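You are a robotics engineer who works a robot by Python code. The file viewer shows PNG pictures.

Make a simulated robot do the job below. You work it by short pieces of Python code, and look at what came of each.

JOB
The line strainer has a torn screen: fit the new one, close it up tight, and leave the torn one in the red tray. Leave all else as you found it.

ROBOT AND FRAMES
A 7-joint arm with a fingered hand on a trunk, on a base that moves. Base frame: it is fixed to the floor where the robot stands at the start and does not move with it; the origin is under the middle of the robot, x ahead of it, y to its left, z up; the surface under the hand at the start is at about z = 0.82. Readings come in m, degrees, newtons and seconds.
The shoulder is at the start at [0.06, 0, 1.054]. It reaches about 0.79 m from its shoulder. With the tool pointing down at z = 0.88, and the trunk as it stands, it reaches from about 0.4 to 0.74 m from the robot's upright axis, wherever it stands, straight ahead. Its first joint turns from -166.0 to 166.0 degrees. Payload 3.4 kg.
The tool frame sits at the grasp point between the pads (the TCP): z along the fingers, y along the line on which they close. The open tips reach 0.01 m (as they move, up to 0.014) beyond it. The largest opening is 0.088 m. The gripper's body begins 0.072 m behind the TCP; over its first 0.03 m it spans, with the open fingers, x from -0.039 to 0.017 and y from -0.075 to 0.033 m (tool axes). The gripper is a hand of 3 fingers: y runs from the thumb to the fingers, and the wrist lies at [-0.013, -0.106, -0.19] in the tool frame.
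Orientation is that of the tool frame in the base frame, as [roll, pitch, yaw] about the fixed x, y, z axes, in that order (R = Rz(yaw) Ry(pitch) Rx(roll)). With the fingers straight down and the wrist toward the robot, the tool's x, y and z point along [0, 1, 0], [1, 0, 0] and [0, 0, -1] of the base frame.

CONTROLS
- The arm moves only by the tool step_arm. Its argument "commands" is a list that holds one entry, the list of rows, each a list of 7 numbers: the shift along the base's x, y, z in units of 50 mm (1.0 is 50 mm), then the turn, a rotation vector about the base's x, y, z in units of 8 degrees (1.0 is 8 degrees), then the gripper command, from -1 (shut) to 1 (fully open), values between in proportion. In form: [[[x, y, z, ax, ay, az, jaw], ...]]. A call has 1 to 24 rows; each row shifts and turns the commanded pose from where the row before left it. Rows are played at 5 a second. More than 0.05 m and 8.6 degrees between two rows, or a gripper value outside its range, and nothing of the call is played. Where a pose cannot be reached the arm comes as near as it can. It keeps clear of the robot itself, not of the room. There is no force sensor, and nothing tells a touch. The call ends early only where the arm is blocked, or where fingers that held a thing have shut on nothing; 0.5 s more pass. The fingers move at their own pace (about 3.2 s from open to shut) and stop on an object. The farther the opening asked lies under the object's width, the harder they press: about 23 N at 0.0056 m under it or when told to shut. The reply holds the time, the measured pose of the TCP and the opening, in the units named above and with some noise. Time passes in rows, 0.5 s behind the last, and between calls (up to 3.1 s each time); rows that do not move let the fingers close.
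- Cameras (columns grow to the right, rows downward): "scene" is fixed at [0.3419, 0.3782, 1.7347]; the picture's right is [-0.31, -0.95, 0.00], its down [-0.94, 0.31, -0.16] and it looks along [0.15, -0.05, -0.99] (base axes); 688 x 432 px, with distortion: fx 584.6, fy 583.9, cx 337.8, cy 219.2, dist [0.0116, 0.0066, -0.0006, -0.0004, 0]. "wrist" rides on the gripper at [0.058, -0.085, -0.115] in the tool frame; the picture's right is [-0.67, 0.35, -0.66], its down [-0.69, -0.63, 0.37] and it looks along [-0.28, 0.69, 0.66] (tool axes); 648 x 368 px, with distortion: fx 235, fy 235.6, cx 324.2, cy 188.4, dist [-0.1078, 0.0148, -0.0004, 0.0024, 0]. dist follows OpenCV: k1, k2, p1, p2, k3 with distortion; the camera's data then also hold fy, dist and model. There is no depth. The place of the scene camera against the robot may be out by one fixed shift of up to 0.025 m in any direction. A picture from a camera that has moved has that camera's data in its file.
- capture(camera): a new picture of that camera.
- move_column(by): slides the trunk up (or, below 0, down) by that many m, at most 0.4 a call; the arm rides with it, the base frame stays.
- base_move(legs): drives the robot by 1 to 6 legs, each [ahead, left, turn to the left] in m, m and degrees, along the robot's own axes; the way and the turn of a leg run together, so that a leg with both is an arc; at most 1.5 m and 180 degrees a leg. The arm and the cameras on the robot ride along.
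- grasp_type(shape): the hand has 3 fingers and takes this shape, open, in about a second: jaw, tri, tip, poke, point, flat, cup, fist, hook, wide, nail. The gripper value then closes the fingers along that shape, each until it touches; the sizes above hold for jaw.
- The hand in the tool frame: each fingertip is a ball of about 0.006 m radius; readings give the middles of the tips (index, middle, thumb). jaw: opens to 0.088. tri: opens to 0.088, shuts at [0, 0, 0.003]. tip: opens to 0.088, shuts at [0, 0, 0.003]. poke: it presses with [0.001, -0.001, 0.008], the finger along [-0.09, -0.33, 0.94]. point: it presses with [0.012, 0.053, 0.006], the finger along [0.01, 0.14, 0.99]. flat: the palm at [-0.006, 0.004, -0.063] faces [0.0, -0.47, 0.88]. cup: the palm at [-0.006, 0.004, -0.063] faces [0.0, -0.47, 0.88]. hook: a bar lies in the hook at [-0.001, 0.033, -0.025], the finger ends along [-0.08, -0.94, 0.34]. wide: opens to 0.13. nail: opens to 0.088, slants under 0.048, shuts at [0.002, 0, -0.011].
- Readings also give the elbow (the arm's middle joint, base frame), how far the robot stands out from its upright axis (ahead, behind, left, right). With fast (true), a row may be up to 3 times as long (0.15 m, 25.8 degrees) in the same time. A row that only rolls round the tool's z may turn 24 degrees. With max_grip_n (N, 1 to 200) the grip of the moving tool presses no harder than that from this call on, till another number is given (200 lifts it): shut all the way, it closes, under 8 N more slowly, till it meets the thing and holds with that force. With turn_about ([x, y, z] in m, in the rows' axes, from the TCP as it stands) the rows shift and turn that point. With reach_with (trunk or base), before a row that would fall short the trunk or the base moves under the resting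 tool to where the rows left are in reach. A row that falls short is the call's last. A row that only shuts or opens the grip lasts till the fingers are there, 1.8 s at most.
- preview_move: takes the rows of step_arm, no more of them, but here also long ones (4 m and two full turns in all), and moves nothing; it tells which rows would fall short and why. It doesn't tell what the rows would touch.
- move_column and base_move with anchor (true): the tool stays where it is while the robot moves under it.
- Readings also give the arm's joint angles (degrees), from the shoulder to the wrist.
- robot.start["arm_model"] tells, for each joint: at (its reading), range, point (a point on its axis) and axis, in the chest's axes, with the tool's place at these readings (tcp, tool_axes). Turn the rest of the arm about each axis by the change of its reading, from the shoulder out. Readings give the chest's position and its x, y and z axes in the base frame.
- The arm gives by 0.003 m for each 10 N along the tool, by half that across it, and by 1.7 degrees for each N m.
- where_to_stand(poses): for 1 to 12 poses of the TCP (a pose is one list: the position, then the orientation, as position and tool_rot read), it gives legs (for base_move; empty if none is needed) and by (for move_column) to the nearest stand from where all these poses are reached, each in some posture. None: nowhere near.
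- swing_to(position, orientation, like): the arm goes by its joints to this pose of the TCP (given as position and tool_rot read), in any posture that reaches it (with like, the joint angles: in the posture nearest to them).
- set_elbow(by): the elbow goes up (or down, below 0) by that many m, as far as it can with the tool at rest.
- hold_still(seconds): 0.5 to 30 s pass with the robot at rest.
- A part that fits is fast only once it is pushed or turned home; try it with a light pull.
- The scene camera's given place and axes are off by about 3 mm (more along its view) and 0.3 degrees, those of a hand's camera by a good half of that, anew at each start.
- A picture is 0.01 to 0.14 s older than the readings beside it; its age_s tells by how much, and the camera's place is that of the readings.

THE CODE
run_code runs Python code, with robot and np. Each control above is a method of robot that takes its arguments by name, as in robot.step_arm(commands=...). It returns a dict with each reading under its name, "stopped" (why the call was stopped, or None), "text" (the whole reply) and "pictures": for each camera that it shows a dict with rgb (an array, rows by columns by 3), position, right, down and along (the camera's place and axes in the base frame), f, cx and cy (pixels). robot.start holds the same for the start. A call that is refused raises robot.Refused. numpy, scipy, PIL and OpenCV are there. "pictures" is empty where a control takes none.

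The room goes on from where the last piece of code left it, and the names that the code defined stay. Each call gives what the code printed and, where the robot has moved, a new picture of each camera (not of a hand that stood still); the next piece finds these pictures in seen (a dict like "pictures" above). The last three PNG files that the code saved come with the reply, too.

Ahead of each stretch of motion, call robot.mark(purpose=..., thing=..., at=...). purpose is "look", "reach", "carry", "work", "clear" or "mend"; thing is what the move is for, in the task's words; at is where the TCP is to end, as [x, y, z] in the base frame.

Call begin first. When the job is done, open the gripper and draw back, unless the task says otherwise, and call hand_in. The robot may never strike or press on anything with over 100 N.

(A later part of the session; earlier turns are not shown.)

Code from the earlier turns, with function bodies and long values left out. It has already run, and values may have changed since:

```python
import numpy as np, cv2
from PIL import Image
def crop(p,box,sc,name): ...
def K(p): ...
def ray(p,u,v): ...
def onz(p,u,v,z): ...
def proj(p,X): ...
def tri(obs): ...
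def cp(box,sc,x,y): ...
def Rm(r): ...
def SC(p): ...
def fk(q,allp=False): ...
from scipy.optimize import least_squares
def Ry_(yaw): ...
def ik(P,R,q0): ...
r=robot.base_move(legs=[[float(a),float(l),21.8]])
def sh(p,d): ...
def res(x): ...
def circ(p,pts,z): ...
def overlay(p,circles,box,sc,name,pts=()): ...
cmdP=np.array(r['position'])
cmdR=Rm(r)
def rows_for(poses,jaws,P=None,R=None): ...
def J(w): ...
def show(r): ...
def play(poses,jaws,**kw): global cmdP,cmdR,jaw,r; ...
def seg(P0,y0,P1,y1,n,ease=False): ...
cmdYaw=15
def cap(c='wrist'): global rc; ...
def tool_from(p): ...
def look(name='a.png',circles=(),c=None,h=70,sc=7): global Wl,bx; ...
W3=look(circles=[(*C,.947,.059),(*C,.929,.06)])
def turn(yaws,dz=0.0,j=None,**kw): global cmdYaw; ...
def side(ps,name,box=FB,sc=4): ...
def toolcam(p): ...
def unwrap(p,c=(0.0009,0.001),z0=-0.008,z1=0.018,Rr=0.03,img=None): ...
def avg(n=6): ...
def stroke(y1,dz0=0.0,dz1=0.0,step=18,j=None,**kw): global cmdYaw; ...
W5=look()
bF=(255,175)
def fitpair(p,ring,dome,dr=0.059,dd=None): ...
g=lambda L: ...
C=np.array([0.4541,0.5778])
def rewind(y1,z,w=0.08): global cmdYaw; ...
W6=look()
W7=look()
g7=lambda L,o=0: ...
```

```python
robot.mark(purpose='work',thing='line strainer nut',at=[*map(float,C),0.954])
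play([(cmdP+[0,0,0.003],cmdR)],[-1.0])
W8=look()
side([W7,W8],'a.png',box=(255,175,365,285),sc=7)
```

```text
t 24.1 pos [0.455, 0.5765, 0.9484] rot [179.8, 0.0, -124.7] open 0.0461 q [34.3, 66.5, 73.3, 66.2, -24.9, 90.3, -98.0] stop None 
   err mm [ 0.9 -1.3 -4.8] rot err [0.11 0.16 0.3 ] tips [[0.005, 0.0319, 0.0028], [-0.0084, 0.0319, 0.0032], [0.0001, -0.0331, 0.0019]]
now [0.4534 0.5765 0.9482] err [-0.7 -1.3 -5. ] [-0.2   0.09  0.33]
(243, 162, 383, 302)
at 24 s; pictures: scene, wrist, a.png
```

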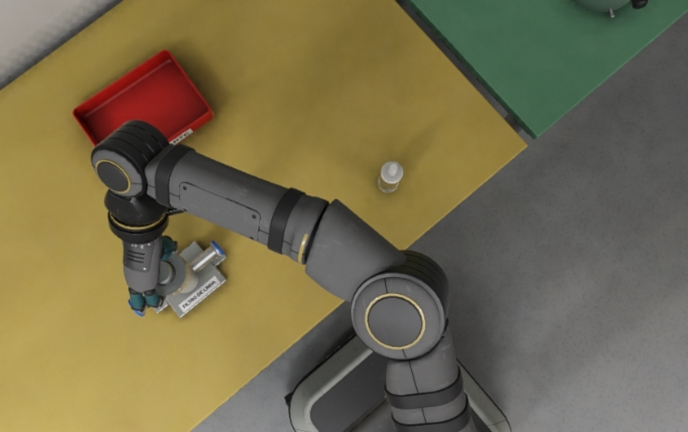

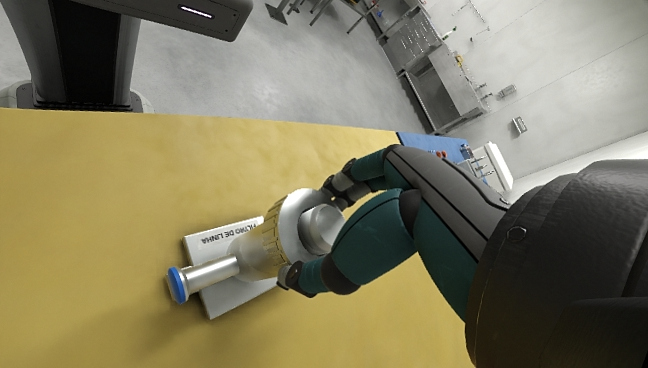

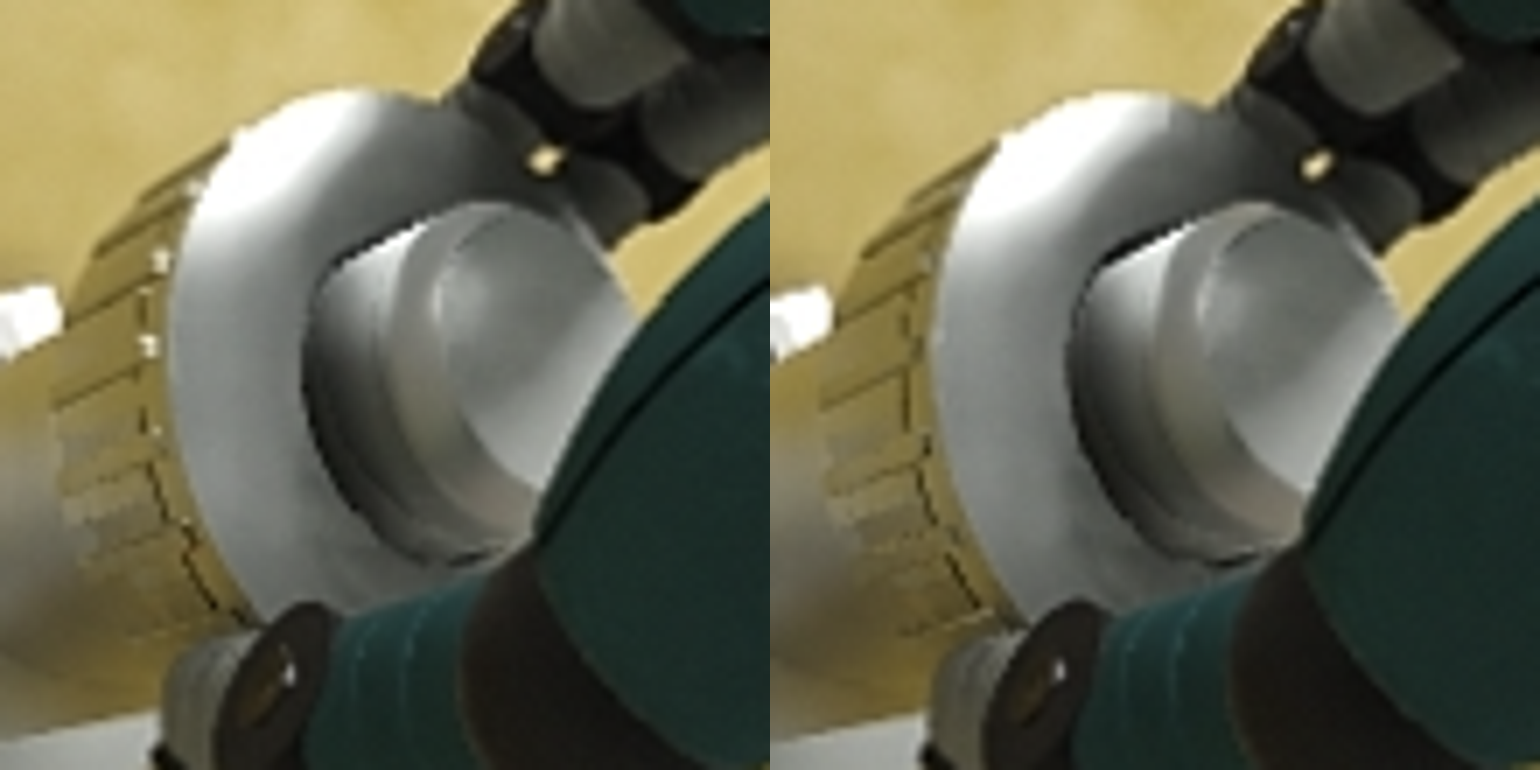

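```python
def rewind(y1,z,w=0.08):
    global cmdYaw
    y0=cmdYaw;sg=np.sign(y1-y0);P=np.r_[C,z]
    n=int(np.ceil((abs(y1-y0)-16)/21))
    ps=[(P,cmdR)]*2+[(P,Ry_(y)) for y in np.linspace(y0+8*sg,y1-8*sg,n+1)]+[(P,Ry_(y1))]*2
    cmdYaw=y1;return play(ps,[-1.0]+[J(w)]*(len(ps)-2)+[-1.0])
robot.mark(purpose='work',thing='line strainer nut',at=[*map(float,C),0.955])
rewind(15,0.9478)
W9=look()
stroke(235,0.002,0.005)
W10=look()
side([W9,W10],'a.png',box=(255,175,365,285),sc=7)
Image.fromarray(np.vstack([unwrap(W8),unwrap(W9),unwrap(W10)])).save('b.png')
```

```text
t 30.7 pos [0.4541, 0.5771, 0.9495] rot [180.0, -0.1, 15.4] open 0.0485 q [-16.4, 37.4, 10.8, 78.2, -37.0, 88.1, 131.5] stop None 
   err mm [ 0.  -0.7  1.7] rot err [ 0.03 -0.1   0.4 ] tips [[0.005, 0.0319, 0.0028], [-0.0087, 0.0313, 0.0024], [-0.0001, -0.0329, 0.0032]]
now [0.454  0.5782 0.9499] err [-0.1  0.4  2.1] [ 0.15 -0.2   0.34]
(243, 162, 383, 302)
t 34.2 pos [0.4547, 0.578, 0.9526] rot [179.9, -0.1, -124.6] open 0.0465 q [33.4, 64.4, 70.2, 65.6, -21.9, 90.0, -99.5] stop None 
   err mm [ 0.6  0.2 -2.2] rot err [-0.03  0.14  0.4 ] tips [[0.0056, 0.0322, 0.0044], [-0.0099, 0.032, 0.0041], [0.0003, -0.0323, 0.0028]]
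now [0.4545 0.5779 0.9513] err [ 0.4  0.1 -3.5] [-0.25  0.11  0.24]
(243, 162, 383, 302)
at 34 s; pictures: scene, wrist, a.png, b.png
```

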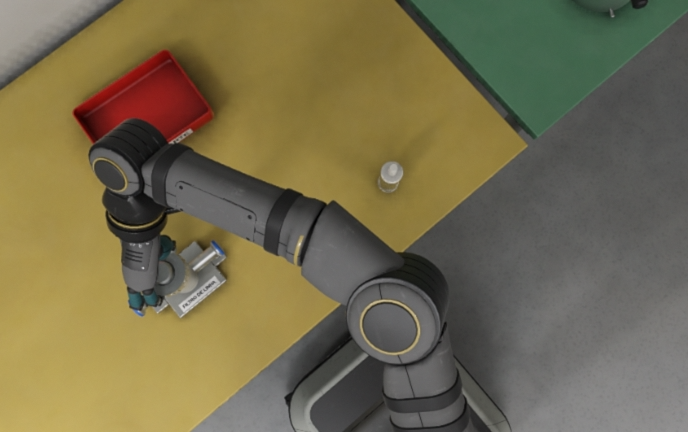

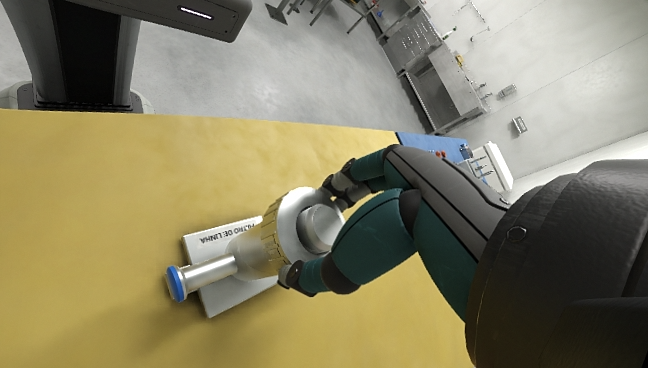

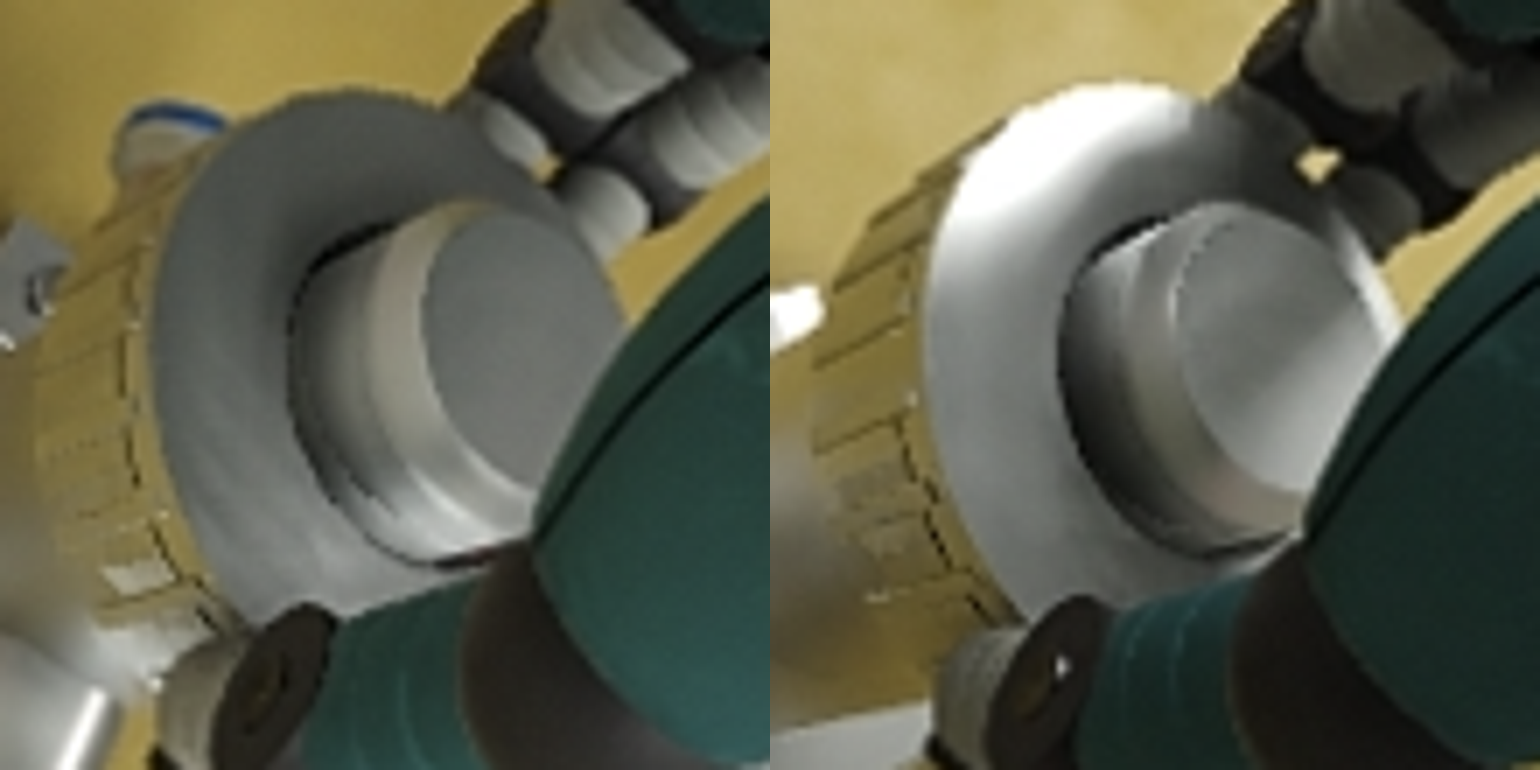

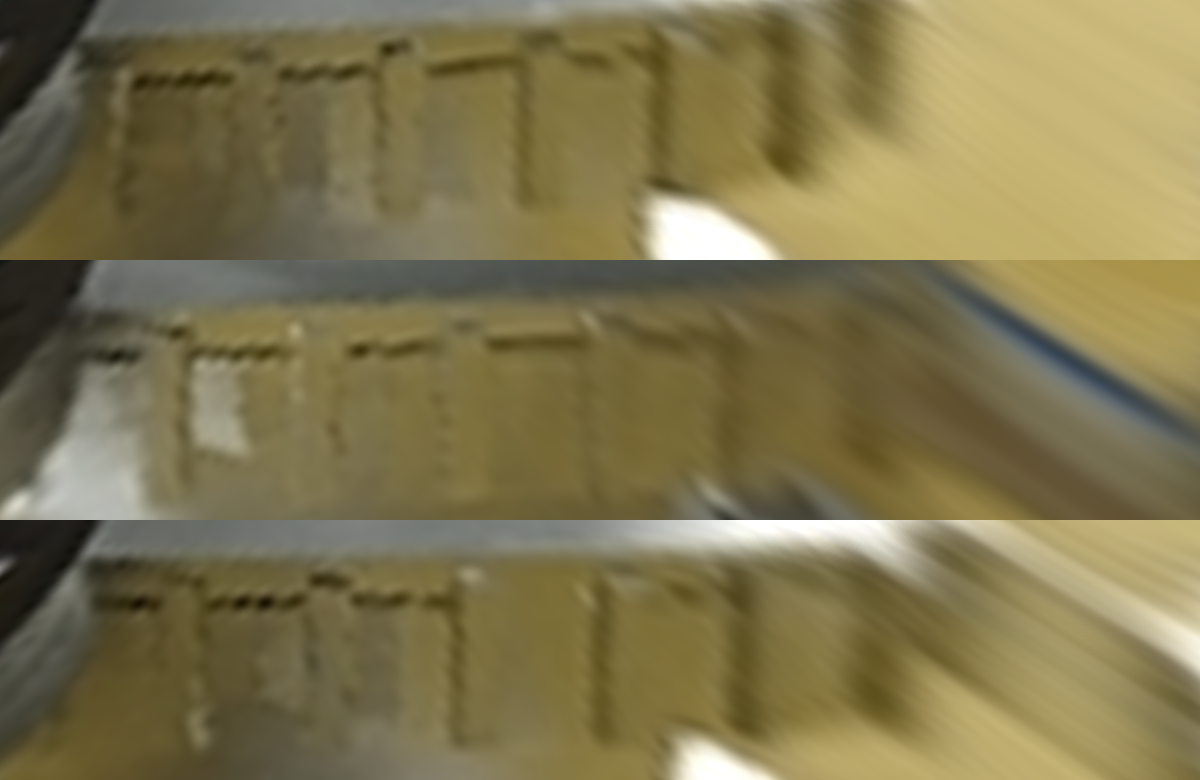

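```python
print(fitpair(W9,g7([(350,90),(445,108),(520,165),(255,120),(183,205),(151,330),(172,470),(235,605)]),g7([(495,205),(440,242),(420,320),(437,405),(495,478),(560,238),(612,315)]),dd=.0248))
print(fitpair(W10,g7([(1120,83),(1210,103),(1295,165),(1025,117),(955,200),(924,330),(945,470),(1008,605)],770),g7([(1245,213),(1195,250),(1175,320),(1195,410),(1260,482),(1320,248),(1370,320)],770),dd=.0248))
```

```text
(array([  0.0703,   1.4534,  -1.914 , -15.4631,  25.    ]), np.float64(13.549042843344065), np.float64(0.31076906714011987))
(array([  0.2019,   1.5892,  -2.2841, -13.7   ,  25.    ]), np.float64(11.415814347035093), np.float64(0.26136463429403756))
at 34 s; pictures: none, as the robot has not moved
```

```python
robot.mark(purpose='work',thing='line strainer nut',at=[*map(float,C),0.957])
rewind(15,0.9498)
W11=look()
stroke(135,0.002,0.005)
W12=look()
side([W11,W12],'a.png',box=(255,175,365,285),sc=7)
```

```text
t 40.9 pos [0.4536, 0.5779, 0.9513] rot [-180.0, 0.0, 15.0] open 0.0479 q [-18.2, 37.4, 8.1, 77.7, -35.5, 88.1, 130.6] stop None 
   err mm [-0.5  0.1  1.5] rot err [0. 0. 0.] tips [[0.005, 0.0329, 0.004], [-0.0092, 0.0305, 0.004], [0.0006, -0.0329, 0.0036]]
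now [0.4541 0.5777 0.9505] err [-0.  -0.1  0.7] [-0.01 -0.01 -0.06]
(243, 162, 383, 302)
t 43.1 pos [0.454, 0.5766, 0.9533] rot [-179.8, 0.3, 134.8] open 0.0469 q [41.5, 15.7, 51.3, 116.7, -4.8, 17.9, -14.4] stop None 
   err mm [-0.1 -1.2 -3.5] rot err [-0.35 -0.07 -0.2 ] tips [[0.0047, 0.0333, 0.0039], [-0.0088, 0.032, 0.003], [0.0006, -0.0317, 0.0029]]
now [0.4543 0.5754 0.9535] err [ 0.2 -2.4 -3.3] [-0.3   0.04 -0.19]
(243, 162, 383, 302)
at 43 s; pictures: scene, wrist, a.png
```

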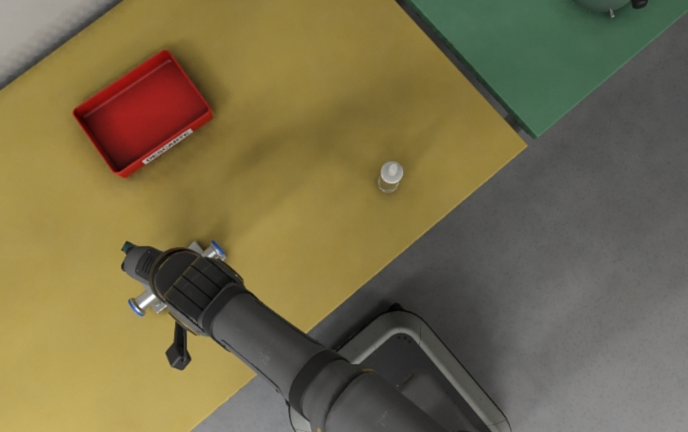

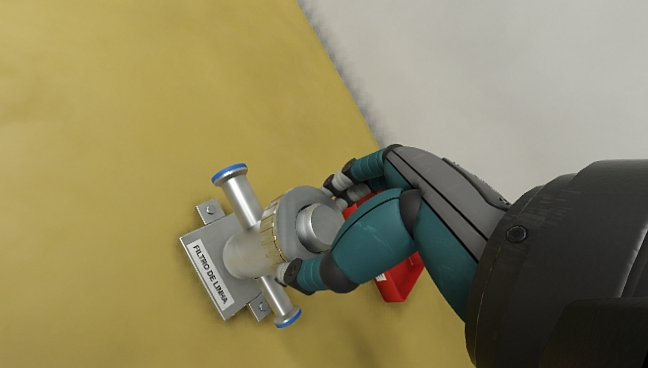

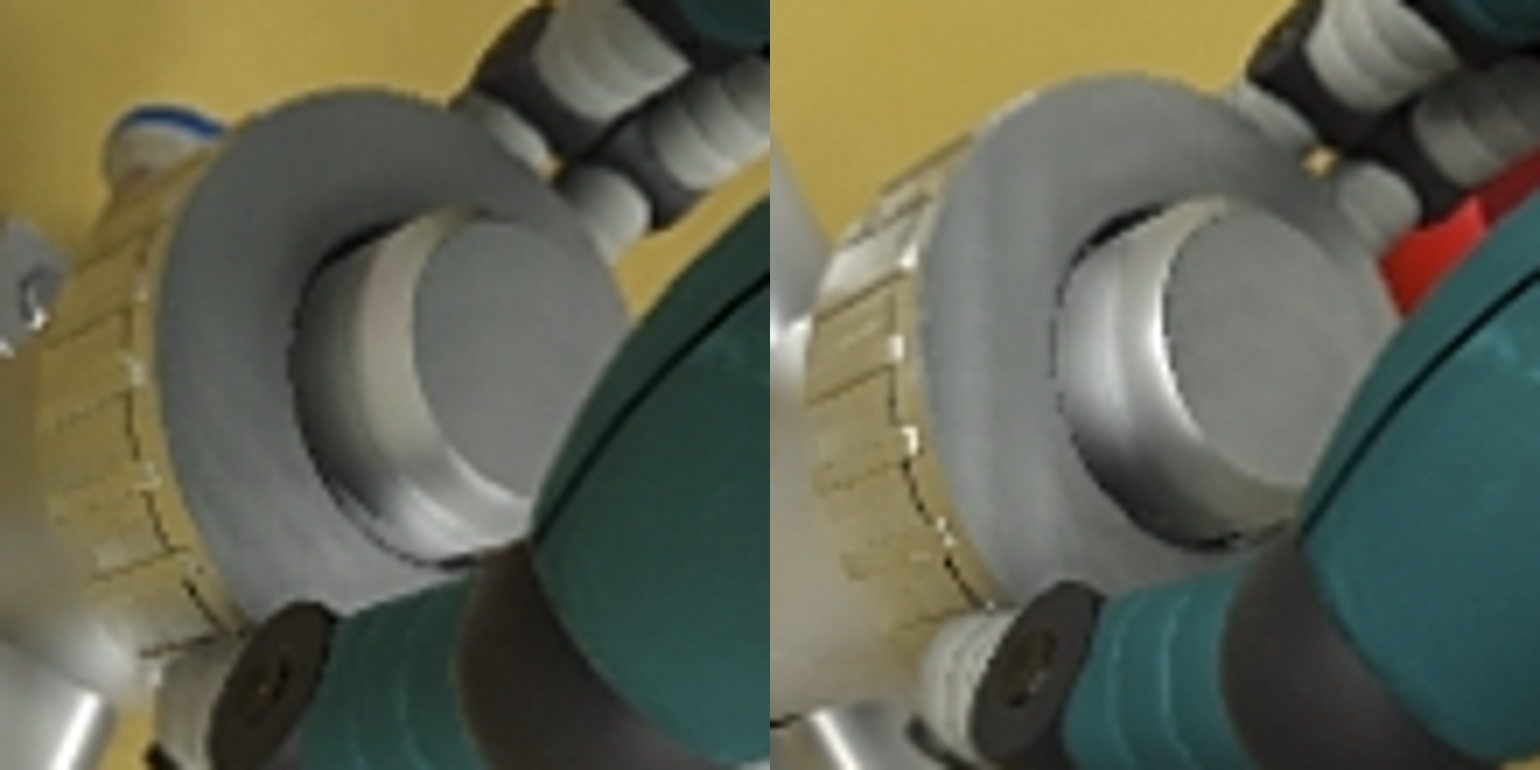

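```python
print(fitpair(W12,g7([(1120,72),(1220,97),(1300,160),(1025,105),(950,190),(917,320),(938,460),(1000,595)],770),g7([(1240,207),(1187,243),(1166,320),(1187,410),(1255,480),(1315,243),(1360,310)],770),dd=.0248))
ps=[(cmdP,Ry_(y)) for y in range(145,266,20)]
print(robot.preview_move(commands=[rows_for(ps,[-1]*len(ps))])['text'])
stroke(255,0.0,0.001)
W13=look()
side([W12,W13],'a.png',box=(255,175,365,285),sc=7)
```

```text
(array([  1.5445,   0.7216,  -4.0951, -14.4227,  25.    ]), np.float64(10.327564775068149), np.float64(0.2618095802176631))
every row is in reach
fingertips at the last pose, as now bent (base frame): [[0.421, 0.575, 0.953], [0.423, 0.589, 0.954], [0.486, 0.573, 0.954]]
t 45.3 pos [0.4558, 0.5767, 0.954] rot [-179.9, 0.0, -104.8] open 0.0463 q [23.5, 66.9, 67.3, 53.5, -25.4, 104.4, -115.7] stop None 
   err mm [ 1.7 -1.1 -3.8] rot err [-0.03 -0.1   0.2 ] tips [[0.0053, 0.0331, 0.0028], [-0.0101, 0.0322, 0.0035], [-0.0009, -0.0313, 0.0032]]
now [0.4551 0.5778 0.9538] err [ 1. -0. -4.] [-0.23 -0.17  0.13]
(243, 162, 383, 302)
at 45 s; pictures: scene, wrist, a.png
```

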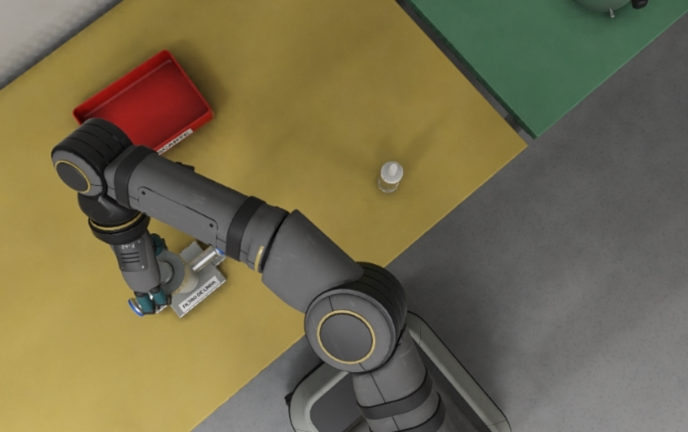

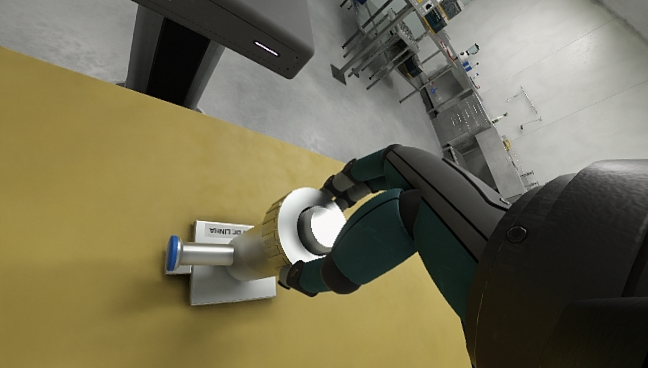

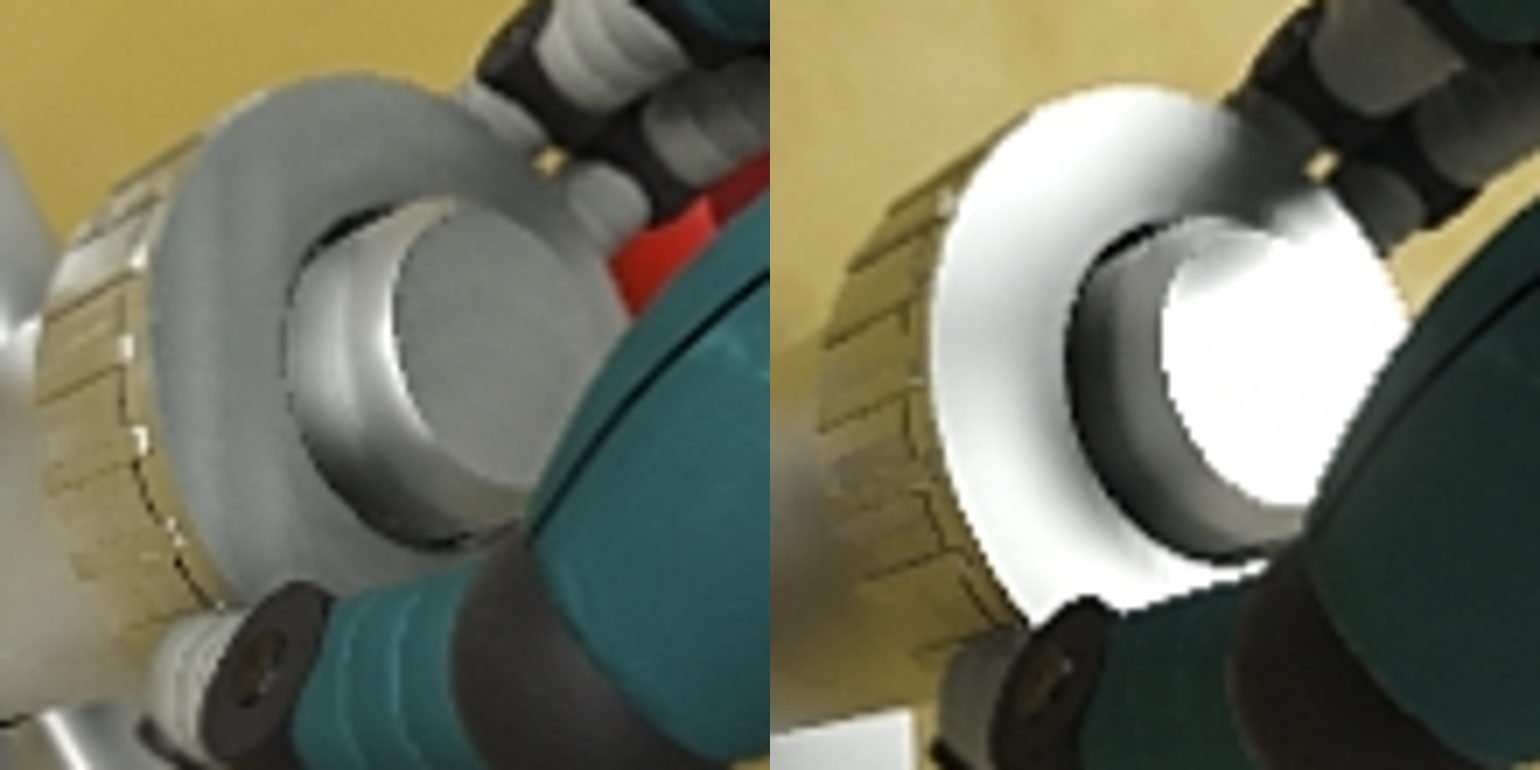

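```python
robot.mark(purpose='work',thing='line strainer nut',at=[*map(float,C),0.960])
rewind(15,0.9527)
W14=look()
stroke(135,0.002,0.004)
W15=look()
side([W14,W15],'a.png',box=(255,175,365,285),sc=7)
```

```text
t 52.1 pos [0.4543, 0.577, 0.9522] rot [180.0, 0.1, 15.1] open 0.0497 q [-19.1, 37.1, 6.6, 77.6, -34.8, 88.1, 130.0] stop None 
   err mm [ 0.2 -0.8 -0.5] rot err [-0.03  0.1   0.1 ] tips [[0.006, 0.0298, 0.0037], [-0.0092, 0.0312, 0.0034], [0.0006, -0.0339, 0.0031]]
now [0.4547 0.5772 0.9533] err [ 0.6 -0.6  0.6] [-0.02 -0.07 -0.04]
(243, 162, 383, 302)
t 54.3 pos [0.4552, 0.5771, 0.9575] rot [-179.8, 0.0, 135.0] open 0.0472 q [39.4, 14.8, 48.8, 116.2, -0.4, 18.8, -18.3] stop None 
   err mm [ 1.1 -0.7 -1.2] rot err [-0.14  0.14 -0.  ] tips [[0.0053, 0.0311, 0.0042], [-0.0095, 0.0309, 0.0041], [-0.0009, -0.0332, 0.0026]]
now [0.4531 0.5766 0.9574] err [-1.  -1.2 -1.3] [-0.2   0.36  0.05]
(243, 162, 383, 302)
at 54 s; pictures: scene, wrist, a.png
```

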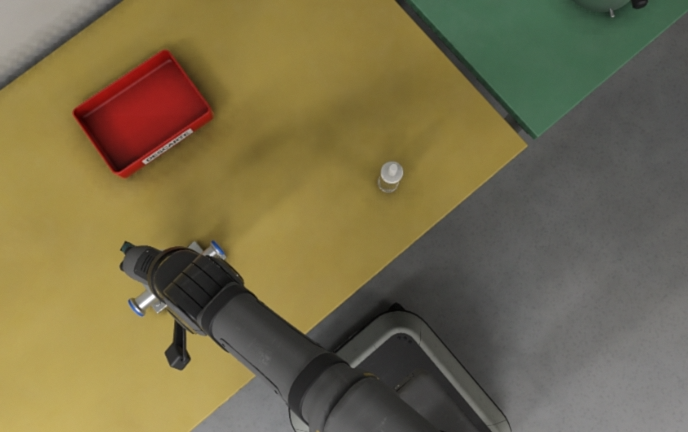

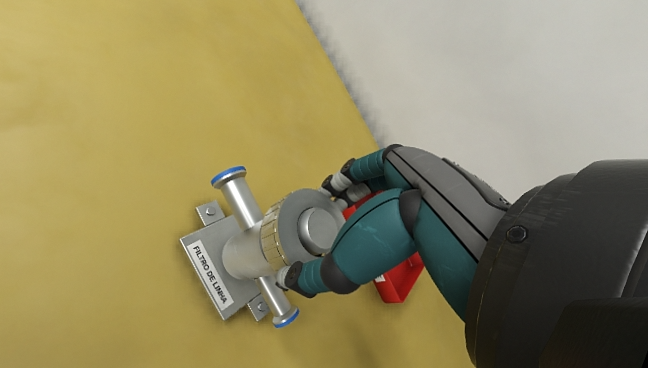

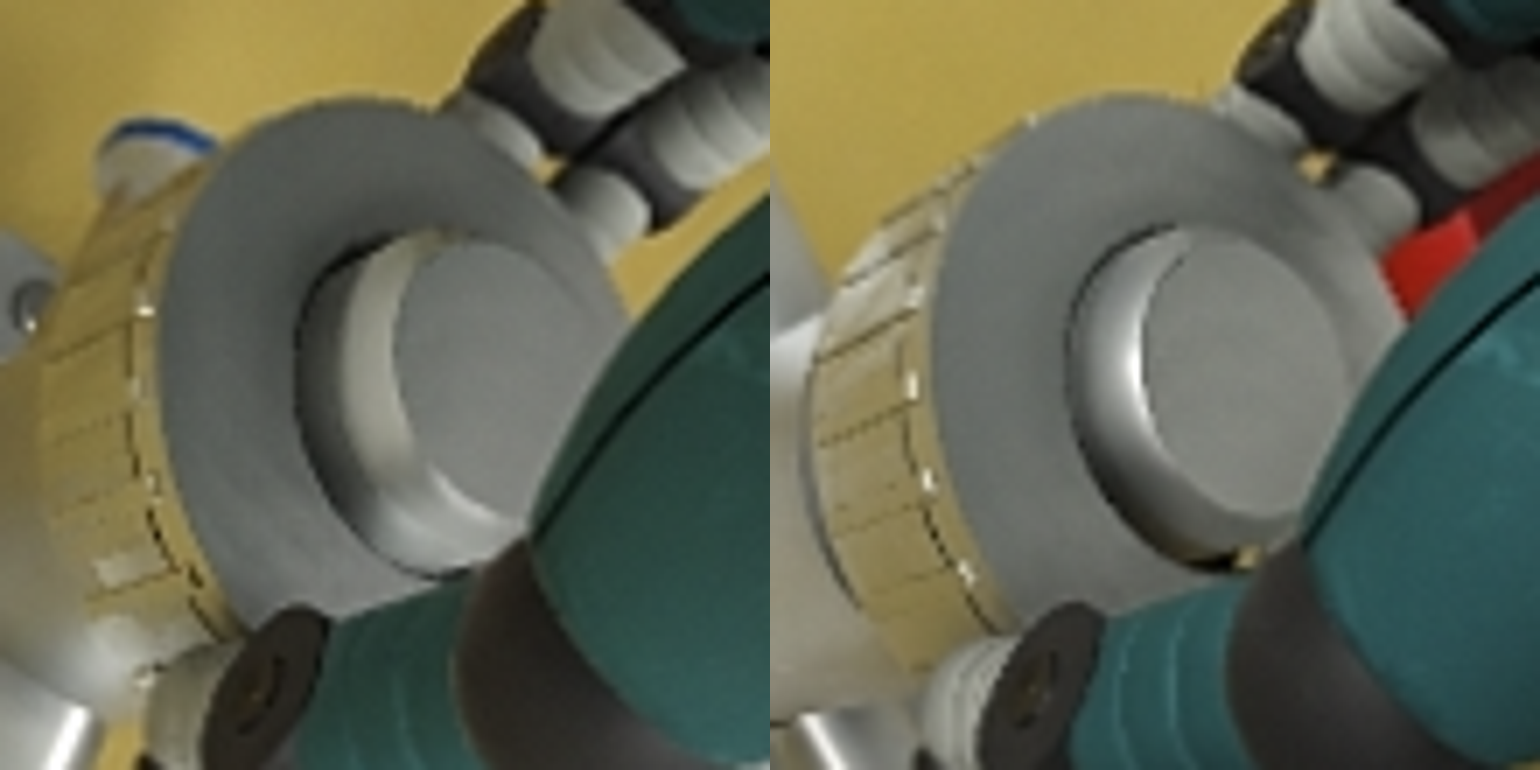

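```python
print(fitpair(W14,g7([(355,97),(450,115),(520,165),(262,128),(192,208),(159,335),(178,470),(240,610)]),g7([(470,243),(413,280),(393,355),(413,440),(480,510),(545,280),(588,345)]),dd=.0248))
print(fitpair(W15,g7([(1130,93),(1220,112),(1298,168),(1035,123),(963,208),(930,335),(950,470),(1012,610)],770),g7([(1215,243),(1163,280),(1143,355),(1165,440),(1235,507),(1295,283),(1338,360)],770),dd=.0248))
robot.mark(purpose='carry',thing='line strainer nut',at=[*map(float,C),1.0])
P=cmdP.copy()
play([(P+[0,0,d],cmdR) for d in(0.003,0.006)],[-1.0]*2)
if r['position'][2]>cmdP[2]-0.0028:
    play([(P+[0,0,d],cmdR) for d in(0.011,0.017,0.024,0.032,0.042)],[-1.0]*5)
W16=look()
```

```text
(array([ -0.8026,   0.0579,  -3.481 , -11.801 ,  25.    ]), np.float64(8.319989038944945), np.float64(0.2290478943825758))
(array([-0.8231,  1.4467, -2.2618, -8.0632, 25.    ]), np.float64(5.801402098446663), np.float64(0.27882705923202666))
t 55.5 pos [0.4533, 0.5765, 0.9655] rot [-179.7, -0.1, 135.0] open 0.0477 q [40.7, 13.9, 50.0, 115.6, 1.1, 20.2, -19.2] stop None 
   err mm [-0.8 -1.3  0.8] rot err [-0.14  0.28  0.  ] tips [[0.0053, 0.0311, 0.0042], [-0.0095, 0.0309, 0.0041], [-0.0009, -0.0332, 0.0026]]
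t 56.9 pos [0.454, 0.5759, 0.9994] rot [-179.7, -0.1, 135.0] open 0.0466 q [44.2, 9.7, 53.0, 112.5, 6.0, 26.5, -21.9] stop None 
   err mm [-0.1 -1.9 -1.3] rot err [-0.14  0.28  0.  ] tips [[0.0053, 0.0311, 0.0042], [-0.0095, 0.0309, 0.0041], [0.0005, -0.033, 0.0016]]
now [0.4528 0.5779 0.999 ] err [-1.3  0.1 -1.7] [ 0.01  0.48 -0.09]
(243, 162, 383, 302)
at 57 s; pictures: scene, wrist, a.png
```

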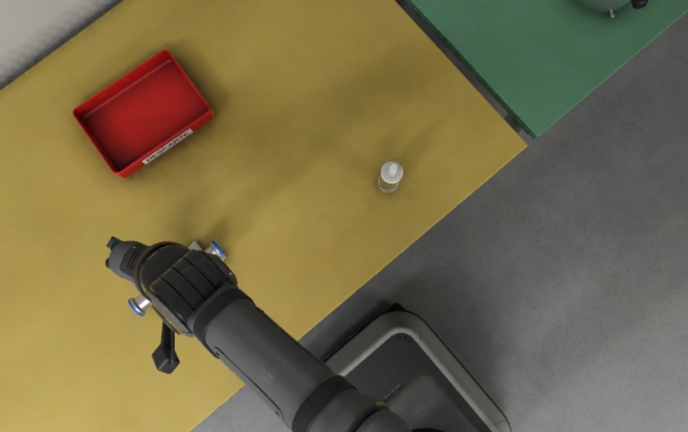

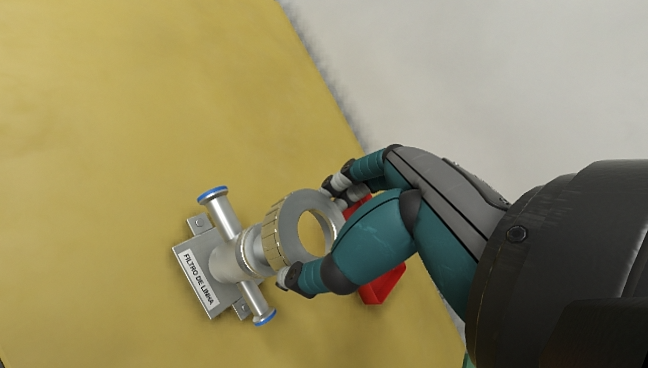

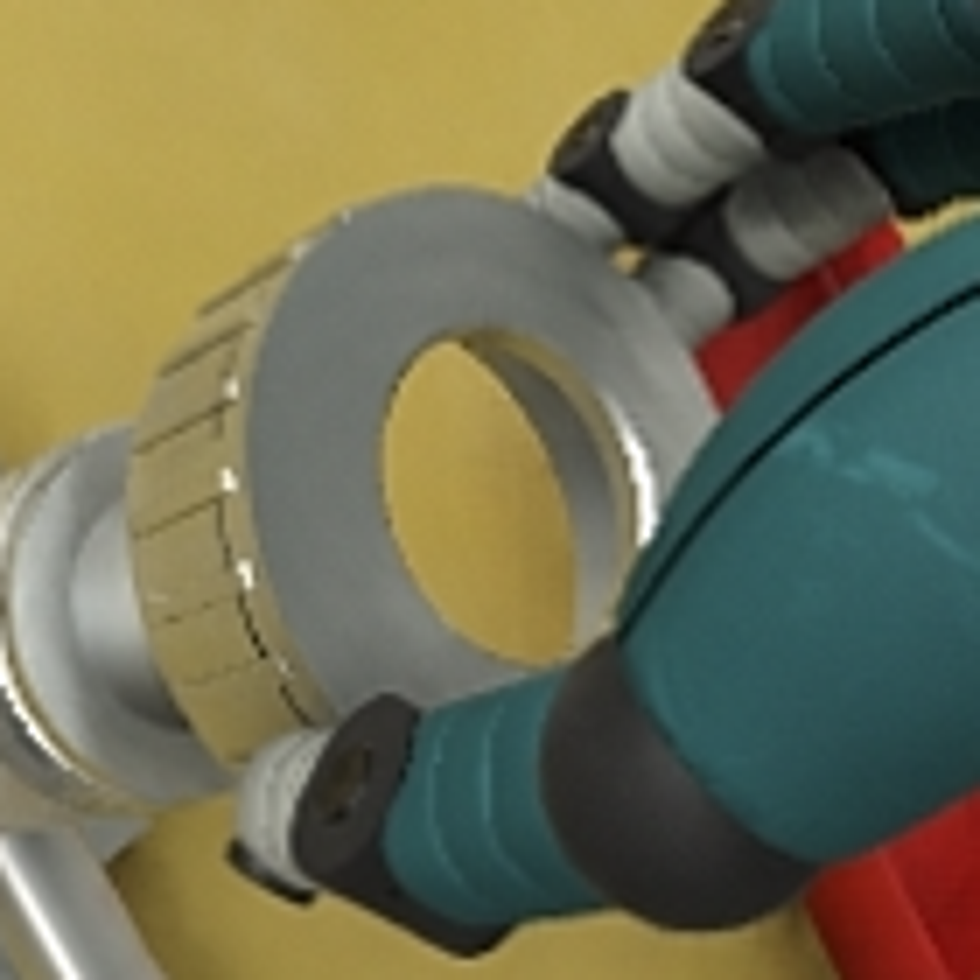

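```python
from scipy.interpolate import PchipInterpolator
def path(way,y1,vmax=0.035,n=None,yfrac=(0,1)):
    """smooth path from cmdP through way points, eased"""
    W=np.array([cmdP]+[np.array(w,float) for w in way]);d=np.r_[0,np.cumsum(np.linalg.norm(np.diff(W,axis=0),axis=1))]
    f=PchipInterpolator(d,W)
    if n is None: n=max(int(np.ceil(1.5*d[-1]/vmax)),int(np.ceil(abs(y1-cmdYaw)/8.3/(yfrac[1]-yfrac[0]))),2)
    out=[]
    for k in range(1,n+1):
        t=k/n;u=3*t*t-2*t**3;ty=np.clip((t-yfrac[0])/(yfrac[1]-yfrac[0]),0,1)
        out.append((f(u*d[-1]),Ry_(cmdYaw+(y1-cmdYaw)*ty)))
    return out
NUT=np.array([0.553,0.460])
robot.mark(purpose='carry',thing='line strainer nut',at=[*map(float,NUT),0.836])
ps=path([[0.525,0.492,1.0],[*NUT,0.93],[*NUT,0.842]],120)
ps+=[(np.r_[NUT,z],Ry_(120)) for z in (0.839,0.836)]
play(ps,[-1.0]*len(ps));cmdYaw=120
W17=look(circles=[(*NUT,.82,.06)])
```

```text
t 61.0 pos [0.5534, 0.459, 0.8366] rot [-179.8, -0.1, 120.2] open 0.0469 q [36.0, 38.2, 27.2, 106.7, -3.3, 4.8, -24.3] stop None 
   err mm [ 0.4 -1.   0.6] rot err [-0.01  0.22  0.2 ] tips [[0.0037, 0.0298, 0.0028], [-0.0085, 0.0302, 0.0032], [-0.0006, -0.0345, 0.0034]]
now [0.5541 0.4593 0.8351] err [ 1.1 -0.7 -0.9] [0.1  0.21 0.18]
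(243, 162, 383, 302)
at 61 s; pictures: scene, wrist, a.png
```

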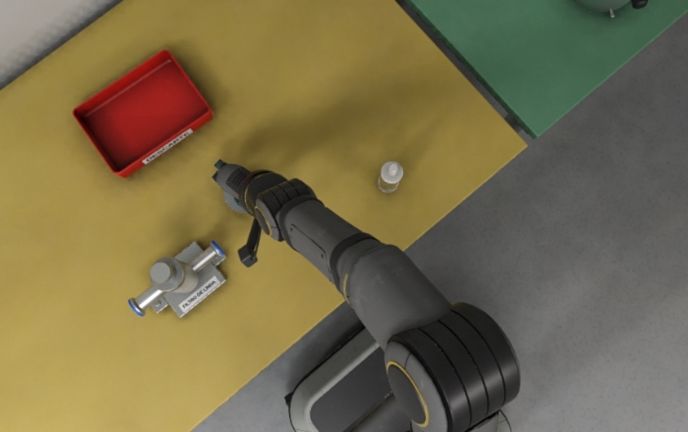

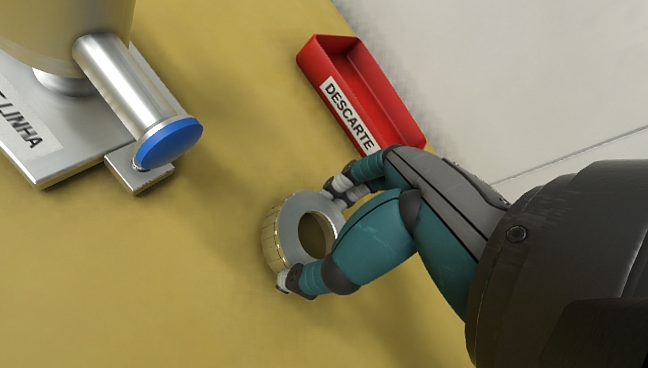

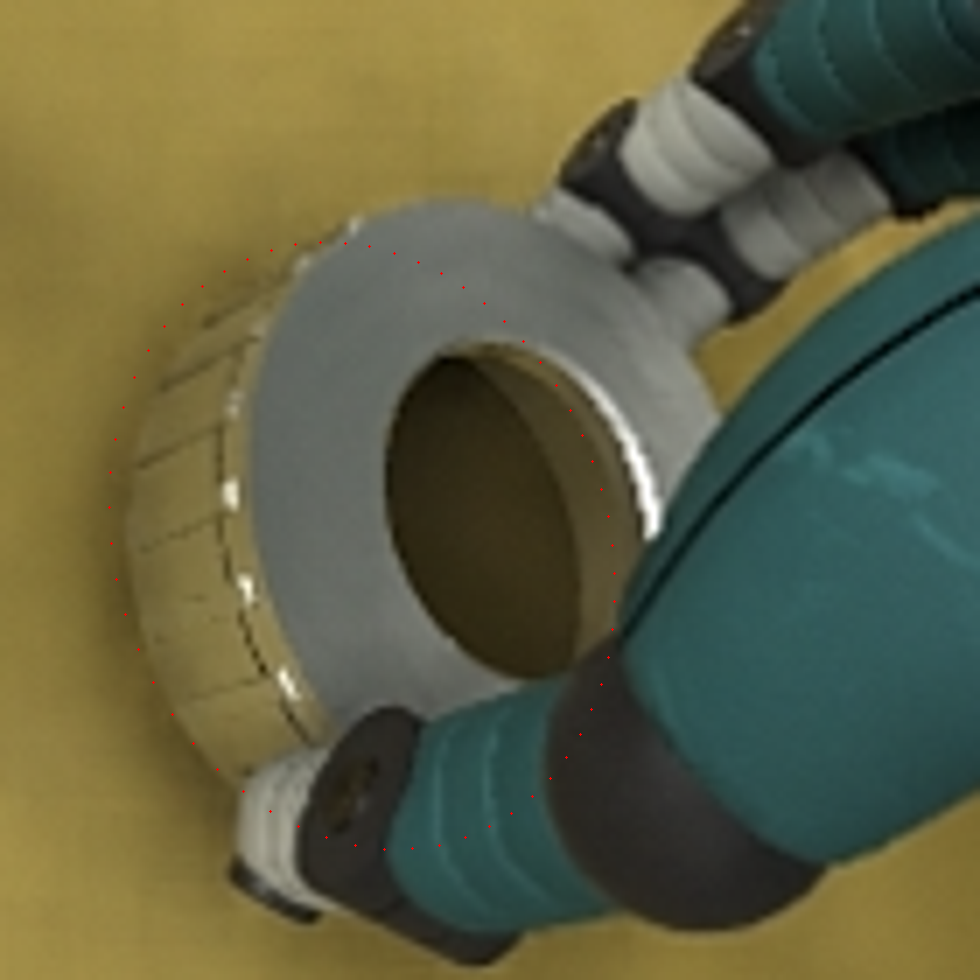

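```python
S6=seen['scene'];crop(S6,(110,220,250,340),7,'b.png')
robot.mark(purpose='clear',thing='line strainer nut',at=[*map(float,NUT),0.836])
play([(cmdP.copy(),cmdR)],[J(.08)])
robot.mark(purpose='reach',thing='line strainer lid',at=[*map(float,C),0.959])
ps=path([[*NUT,0.92],[0.525,0.493,0.995],[*C,0.992],[*C,0.9595]],120)
n=len(ps);js=[J(np.interp(k/n,[0,.35,.75,1],[.08,.08,.052,.052])) for k in range(1,n+1)]
play(ps,js)
W18=look(circles=[(*C,.9655,.0248),(*C,.943,.046)])
```

```text
t 62.4 pos [0.5533, 0.4593, 0.8363] rot [-179.8, -0.1, 120.2] open 0.0811 q [35.8, 38.2, 27.1, 106.7, -3.3, 4.7, -24.3] stop None 
   err mm [ 0.3 -0.7  0.3] rot err [-0.01  0.22  0.2 ] tips [[0.0053, 0.0462, 0.003], [-0.0086, 0.0457, 0.004], [-0.0003, -0.0473, 0.0021]]
t 66.0 pos [0.4545, 0.5773, 0.9599] rot [-179.8, 0.0, 120.2] open 0.0523 q [18.1, 9.9, 29.6, 117.7, -18.1, 17.5, 16.5] stop None 
   err mm [ 0.4 -0.5  0.4] rot err [-0.1   0.17  0.2 ] tips [[0.005, 0.0316, 0.004], [-0.009, 0.0323, 0.003], [-0.0008, -0.0323, 0.0033]]
now [0.4552 0.5773 0.9594] err [ 1.1 -0.5 -0.1] [0.06 0.15 0.23]
(243, 162, 383, 302)
at 66 s; pictures: scene, wrist, b.png, a.png
```

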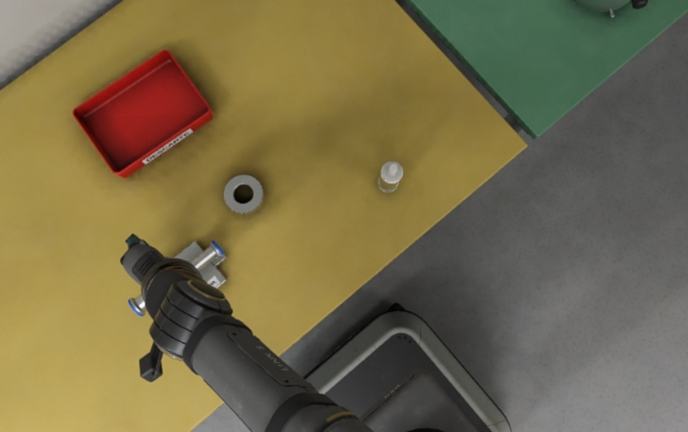

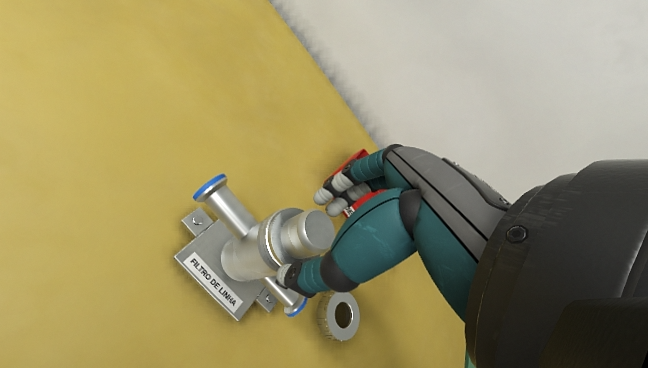

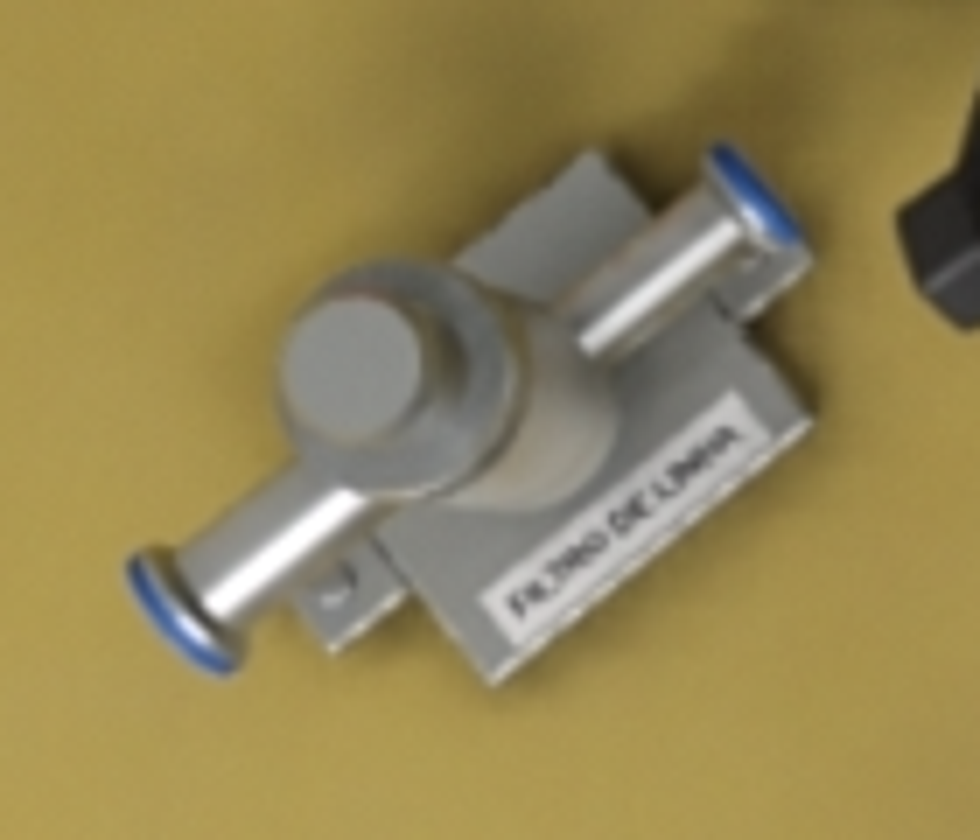

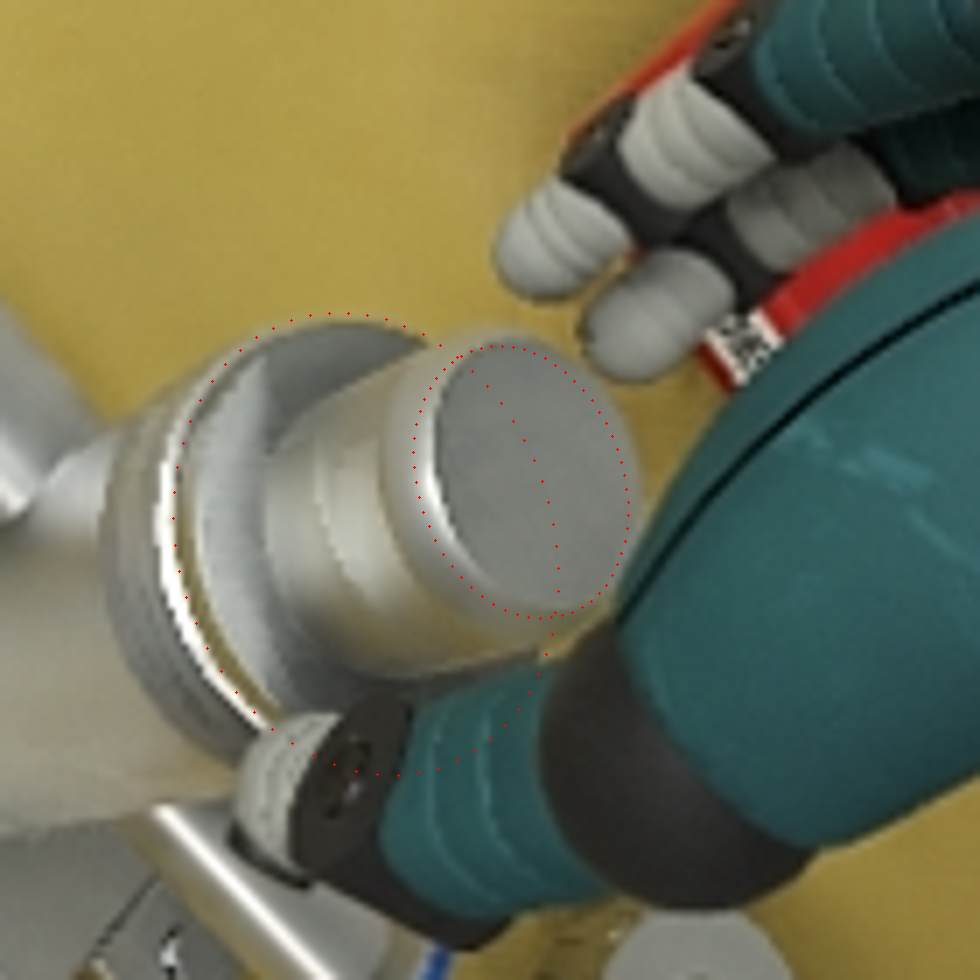

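```python
robot.mark(purpose='reach',thing='line strainer lid',at=[*map(float,C),0.9575])
P=np.r_[C,0.9575]
play([(P,cmdR)]*2,[J(.046),-1.0],max_grip_n=15)
W19=look();rl=r
robot.mark(purpose='carry',thing='line strainer lid',at=[*map(float,C),1.005])
play([(P+[0,0,d],cmdR) for d in(0.002,0.005,0.009)],[-1.0]*3)
if r['position'][2]>cmdP[2]-0.0028:
    play([(P+[0,0,d],cmdR) for d in(0.015,0.022,0.03,0.04,0.05)],[-1.0]*5)
W20=look()
side([W19,W20],'a.png',box=(215,165,365,305),sc=5)
```

```text
t 68.1 pos [0.4542, 0.5766, 0.9574] rot [-179.8, 0.0, 120.2] open 0.0199 q [17.6, 10.1, 29.2, 117.9, -18.8, 17.1, 17.3] stop None 
   err mm [ 0.1 -1.2 -0.1] rot err [-0.1   0.17  0.2 ] tips [[0.005, 0.0168, 0.0035], [-0.0089, 0.0163, 0.0021], [-0.0004, -0.0192, 0.0032]]
now [0.4533 0.5773 0.956 ] err [-0.8 -0.5 -1.5] [0.   0.09 0.19]
(243, 162, 383, 302)
t 69.4 pos [0.4544, 0.5778, 0.9665] rot [-179.8, 0.0, 120.2] open 0.0191 q [18.8, 9.2, 30.3, 117.2, -16.6, 18.6, 15.1] stop None 
   err mm [0.3 0.  0. ] rot err [-0.1   0.17  0.2 ] tips [[0.0056, 0.0169, 0.0035], [-0.0091, 0.013, 0.0023], [0.0006, -0.0185, 0.0013]]
t 71.0 pos [0.4538, 0.5785, 1.0079] rot [-179.8, 0.0, 120.2] open 0.0187 q [21.7, 4.6, 32.9, 113.6, -7.9, 25.9, 7.6] stop None 
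   err mm [-0.3  0.7  0.4] rot err [-0.1   0.17  0.2 ] tips [[0.0051, 0.0175, 0.0034], [-0.009, 0.0123, 0.0024], [0.0007, -0.017, 0.0033]]
now [0.4531 0.5783 1.0076] err [-1.   0.5  0.1] [0.03 0.32 0.16]
(243, 162, 383, 302)
at 71 s; pictures: scene, wrist, a.png
```

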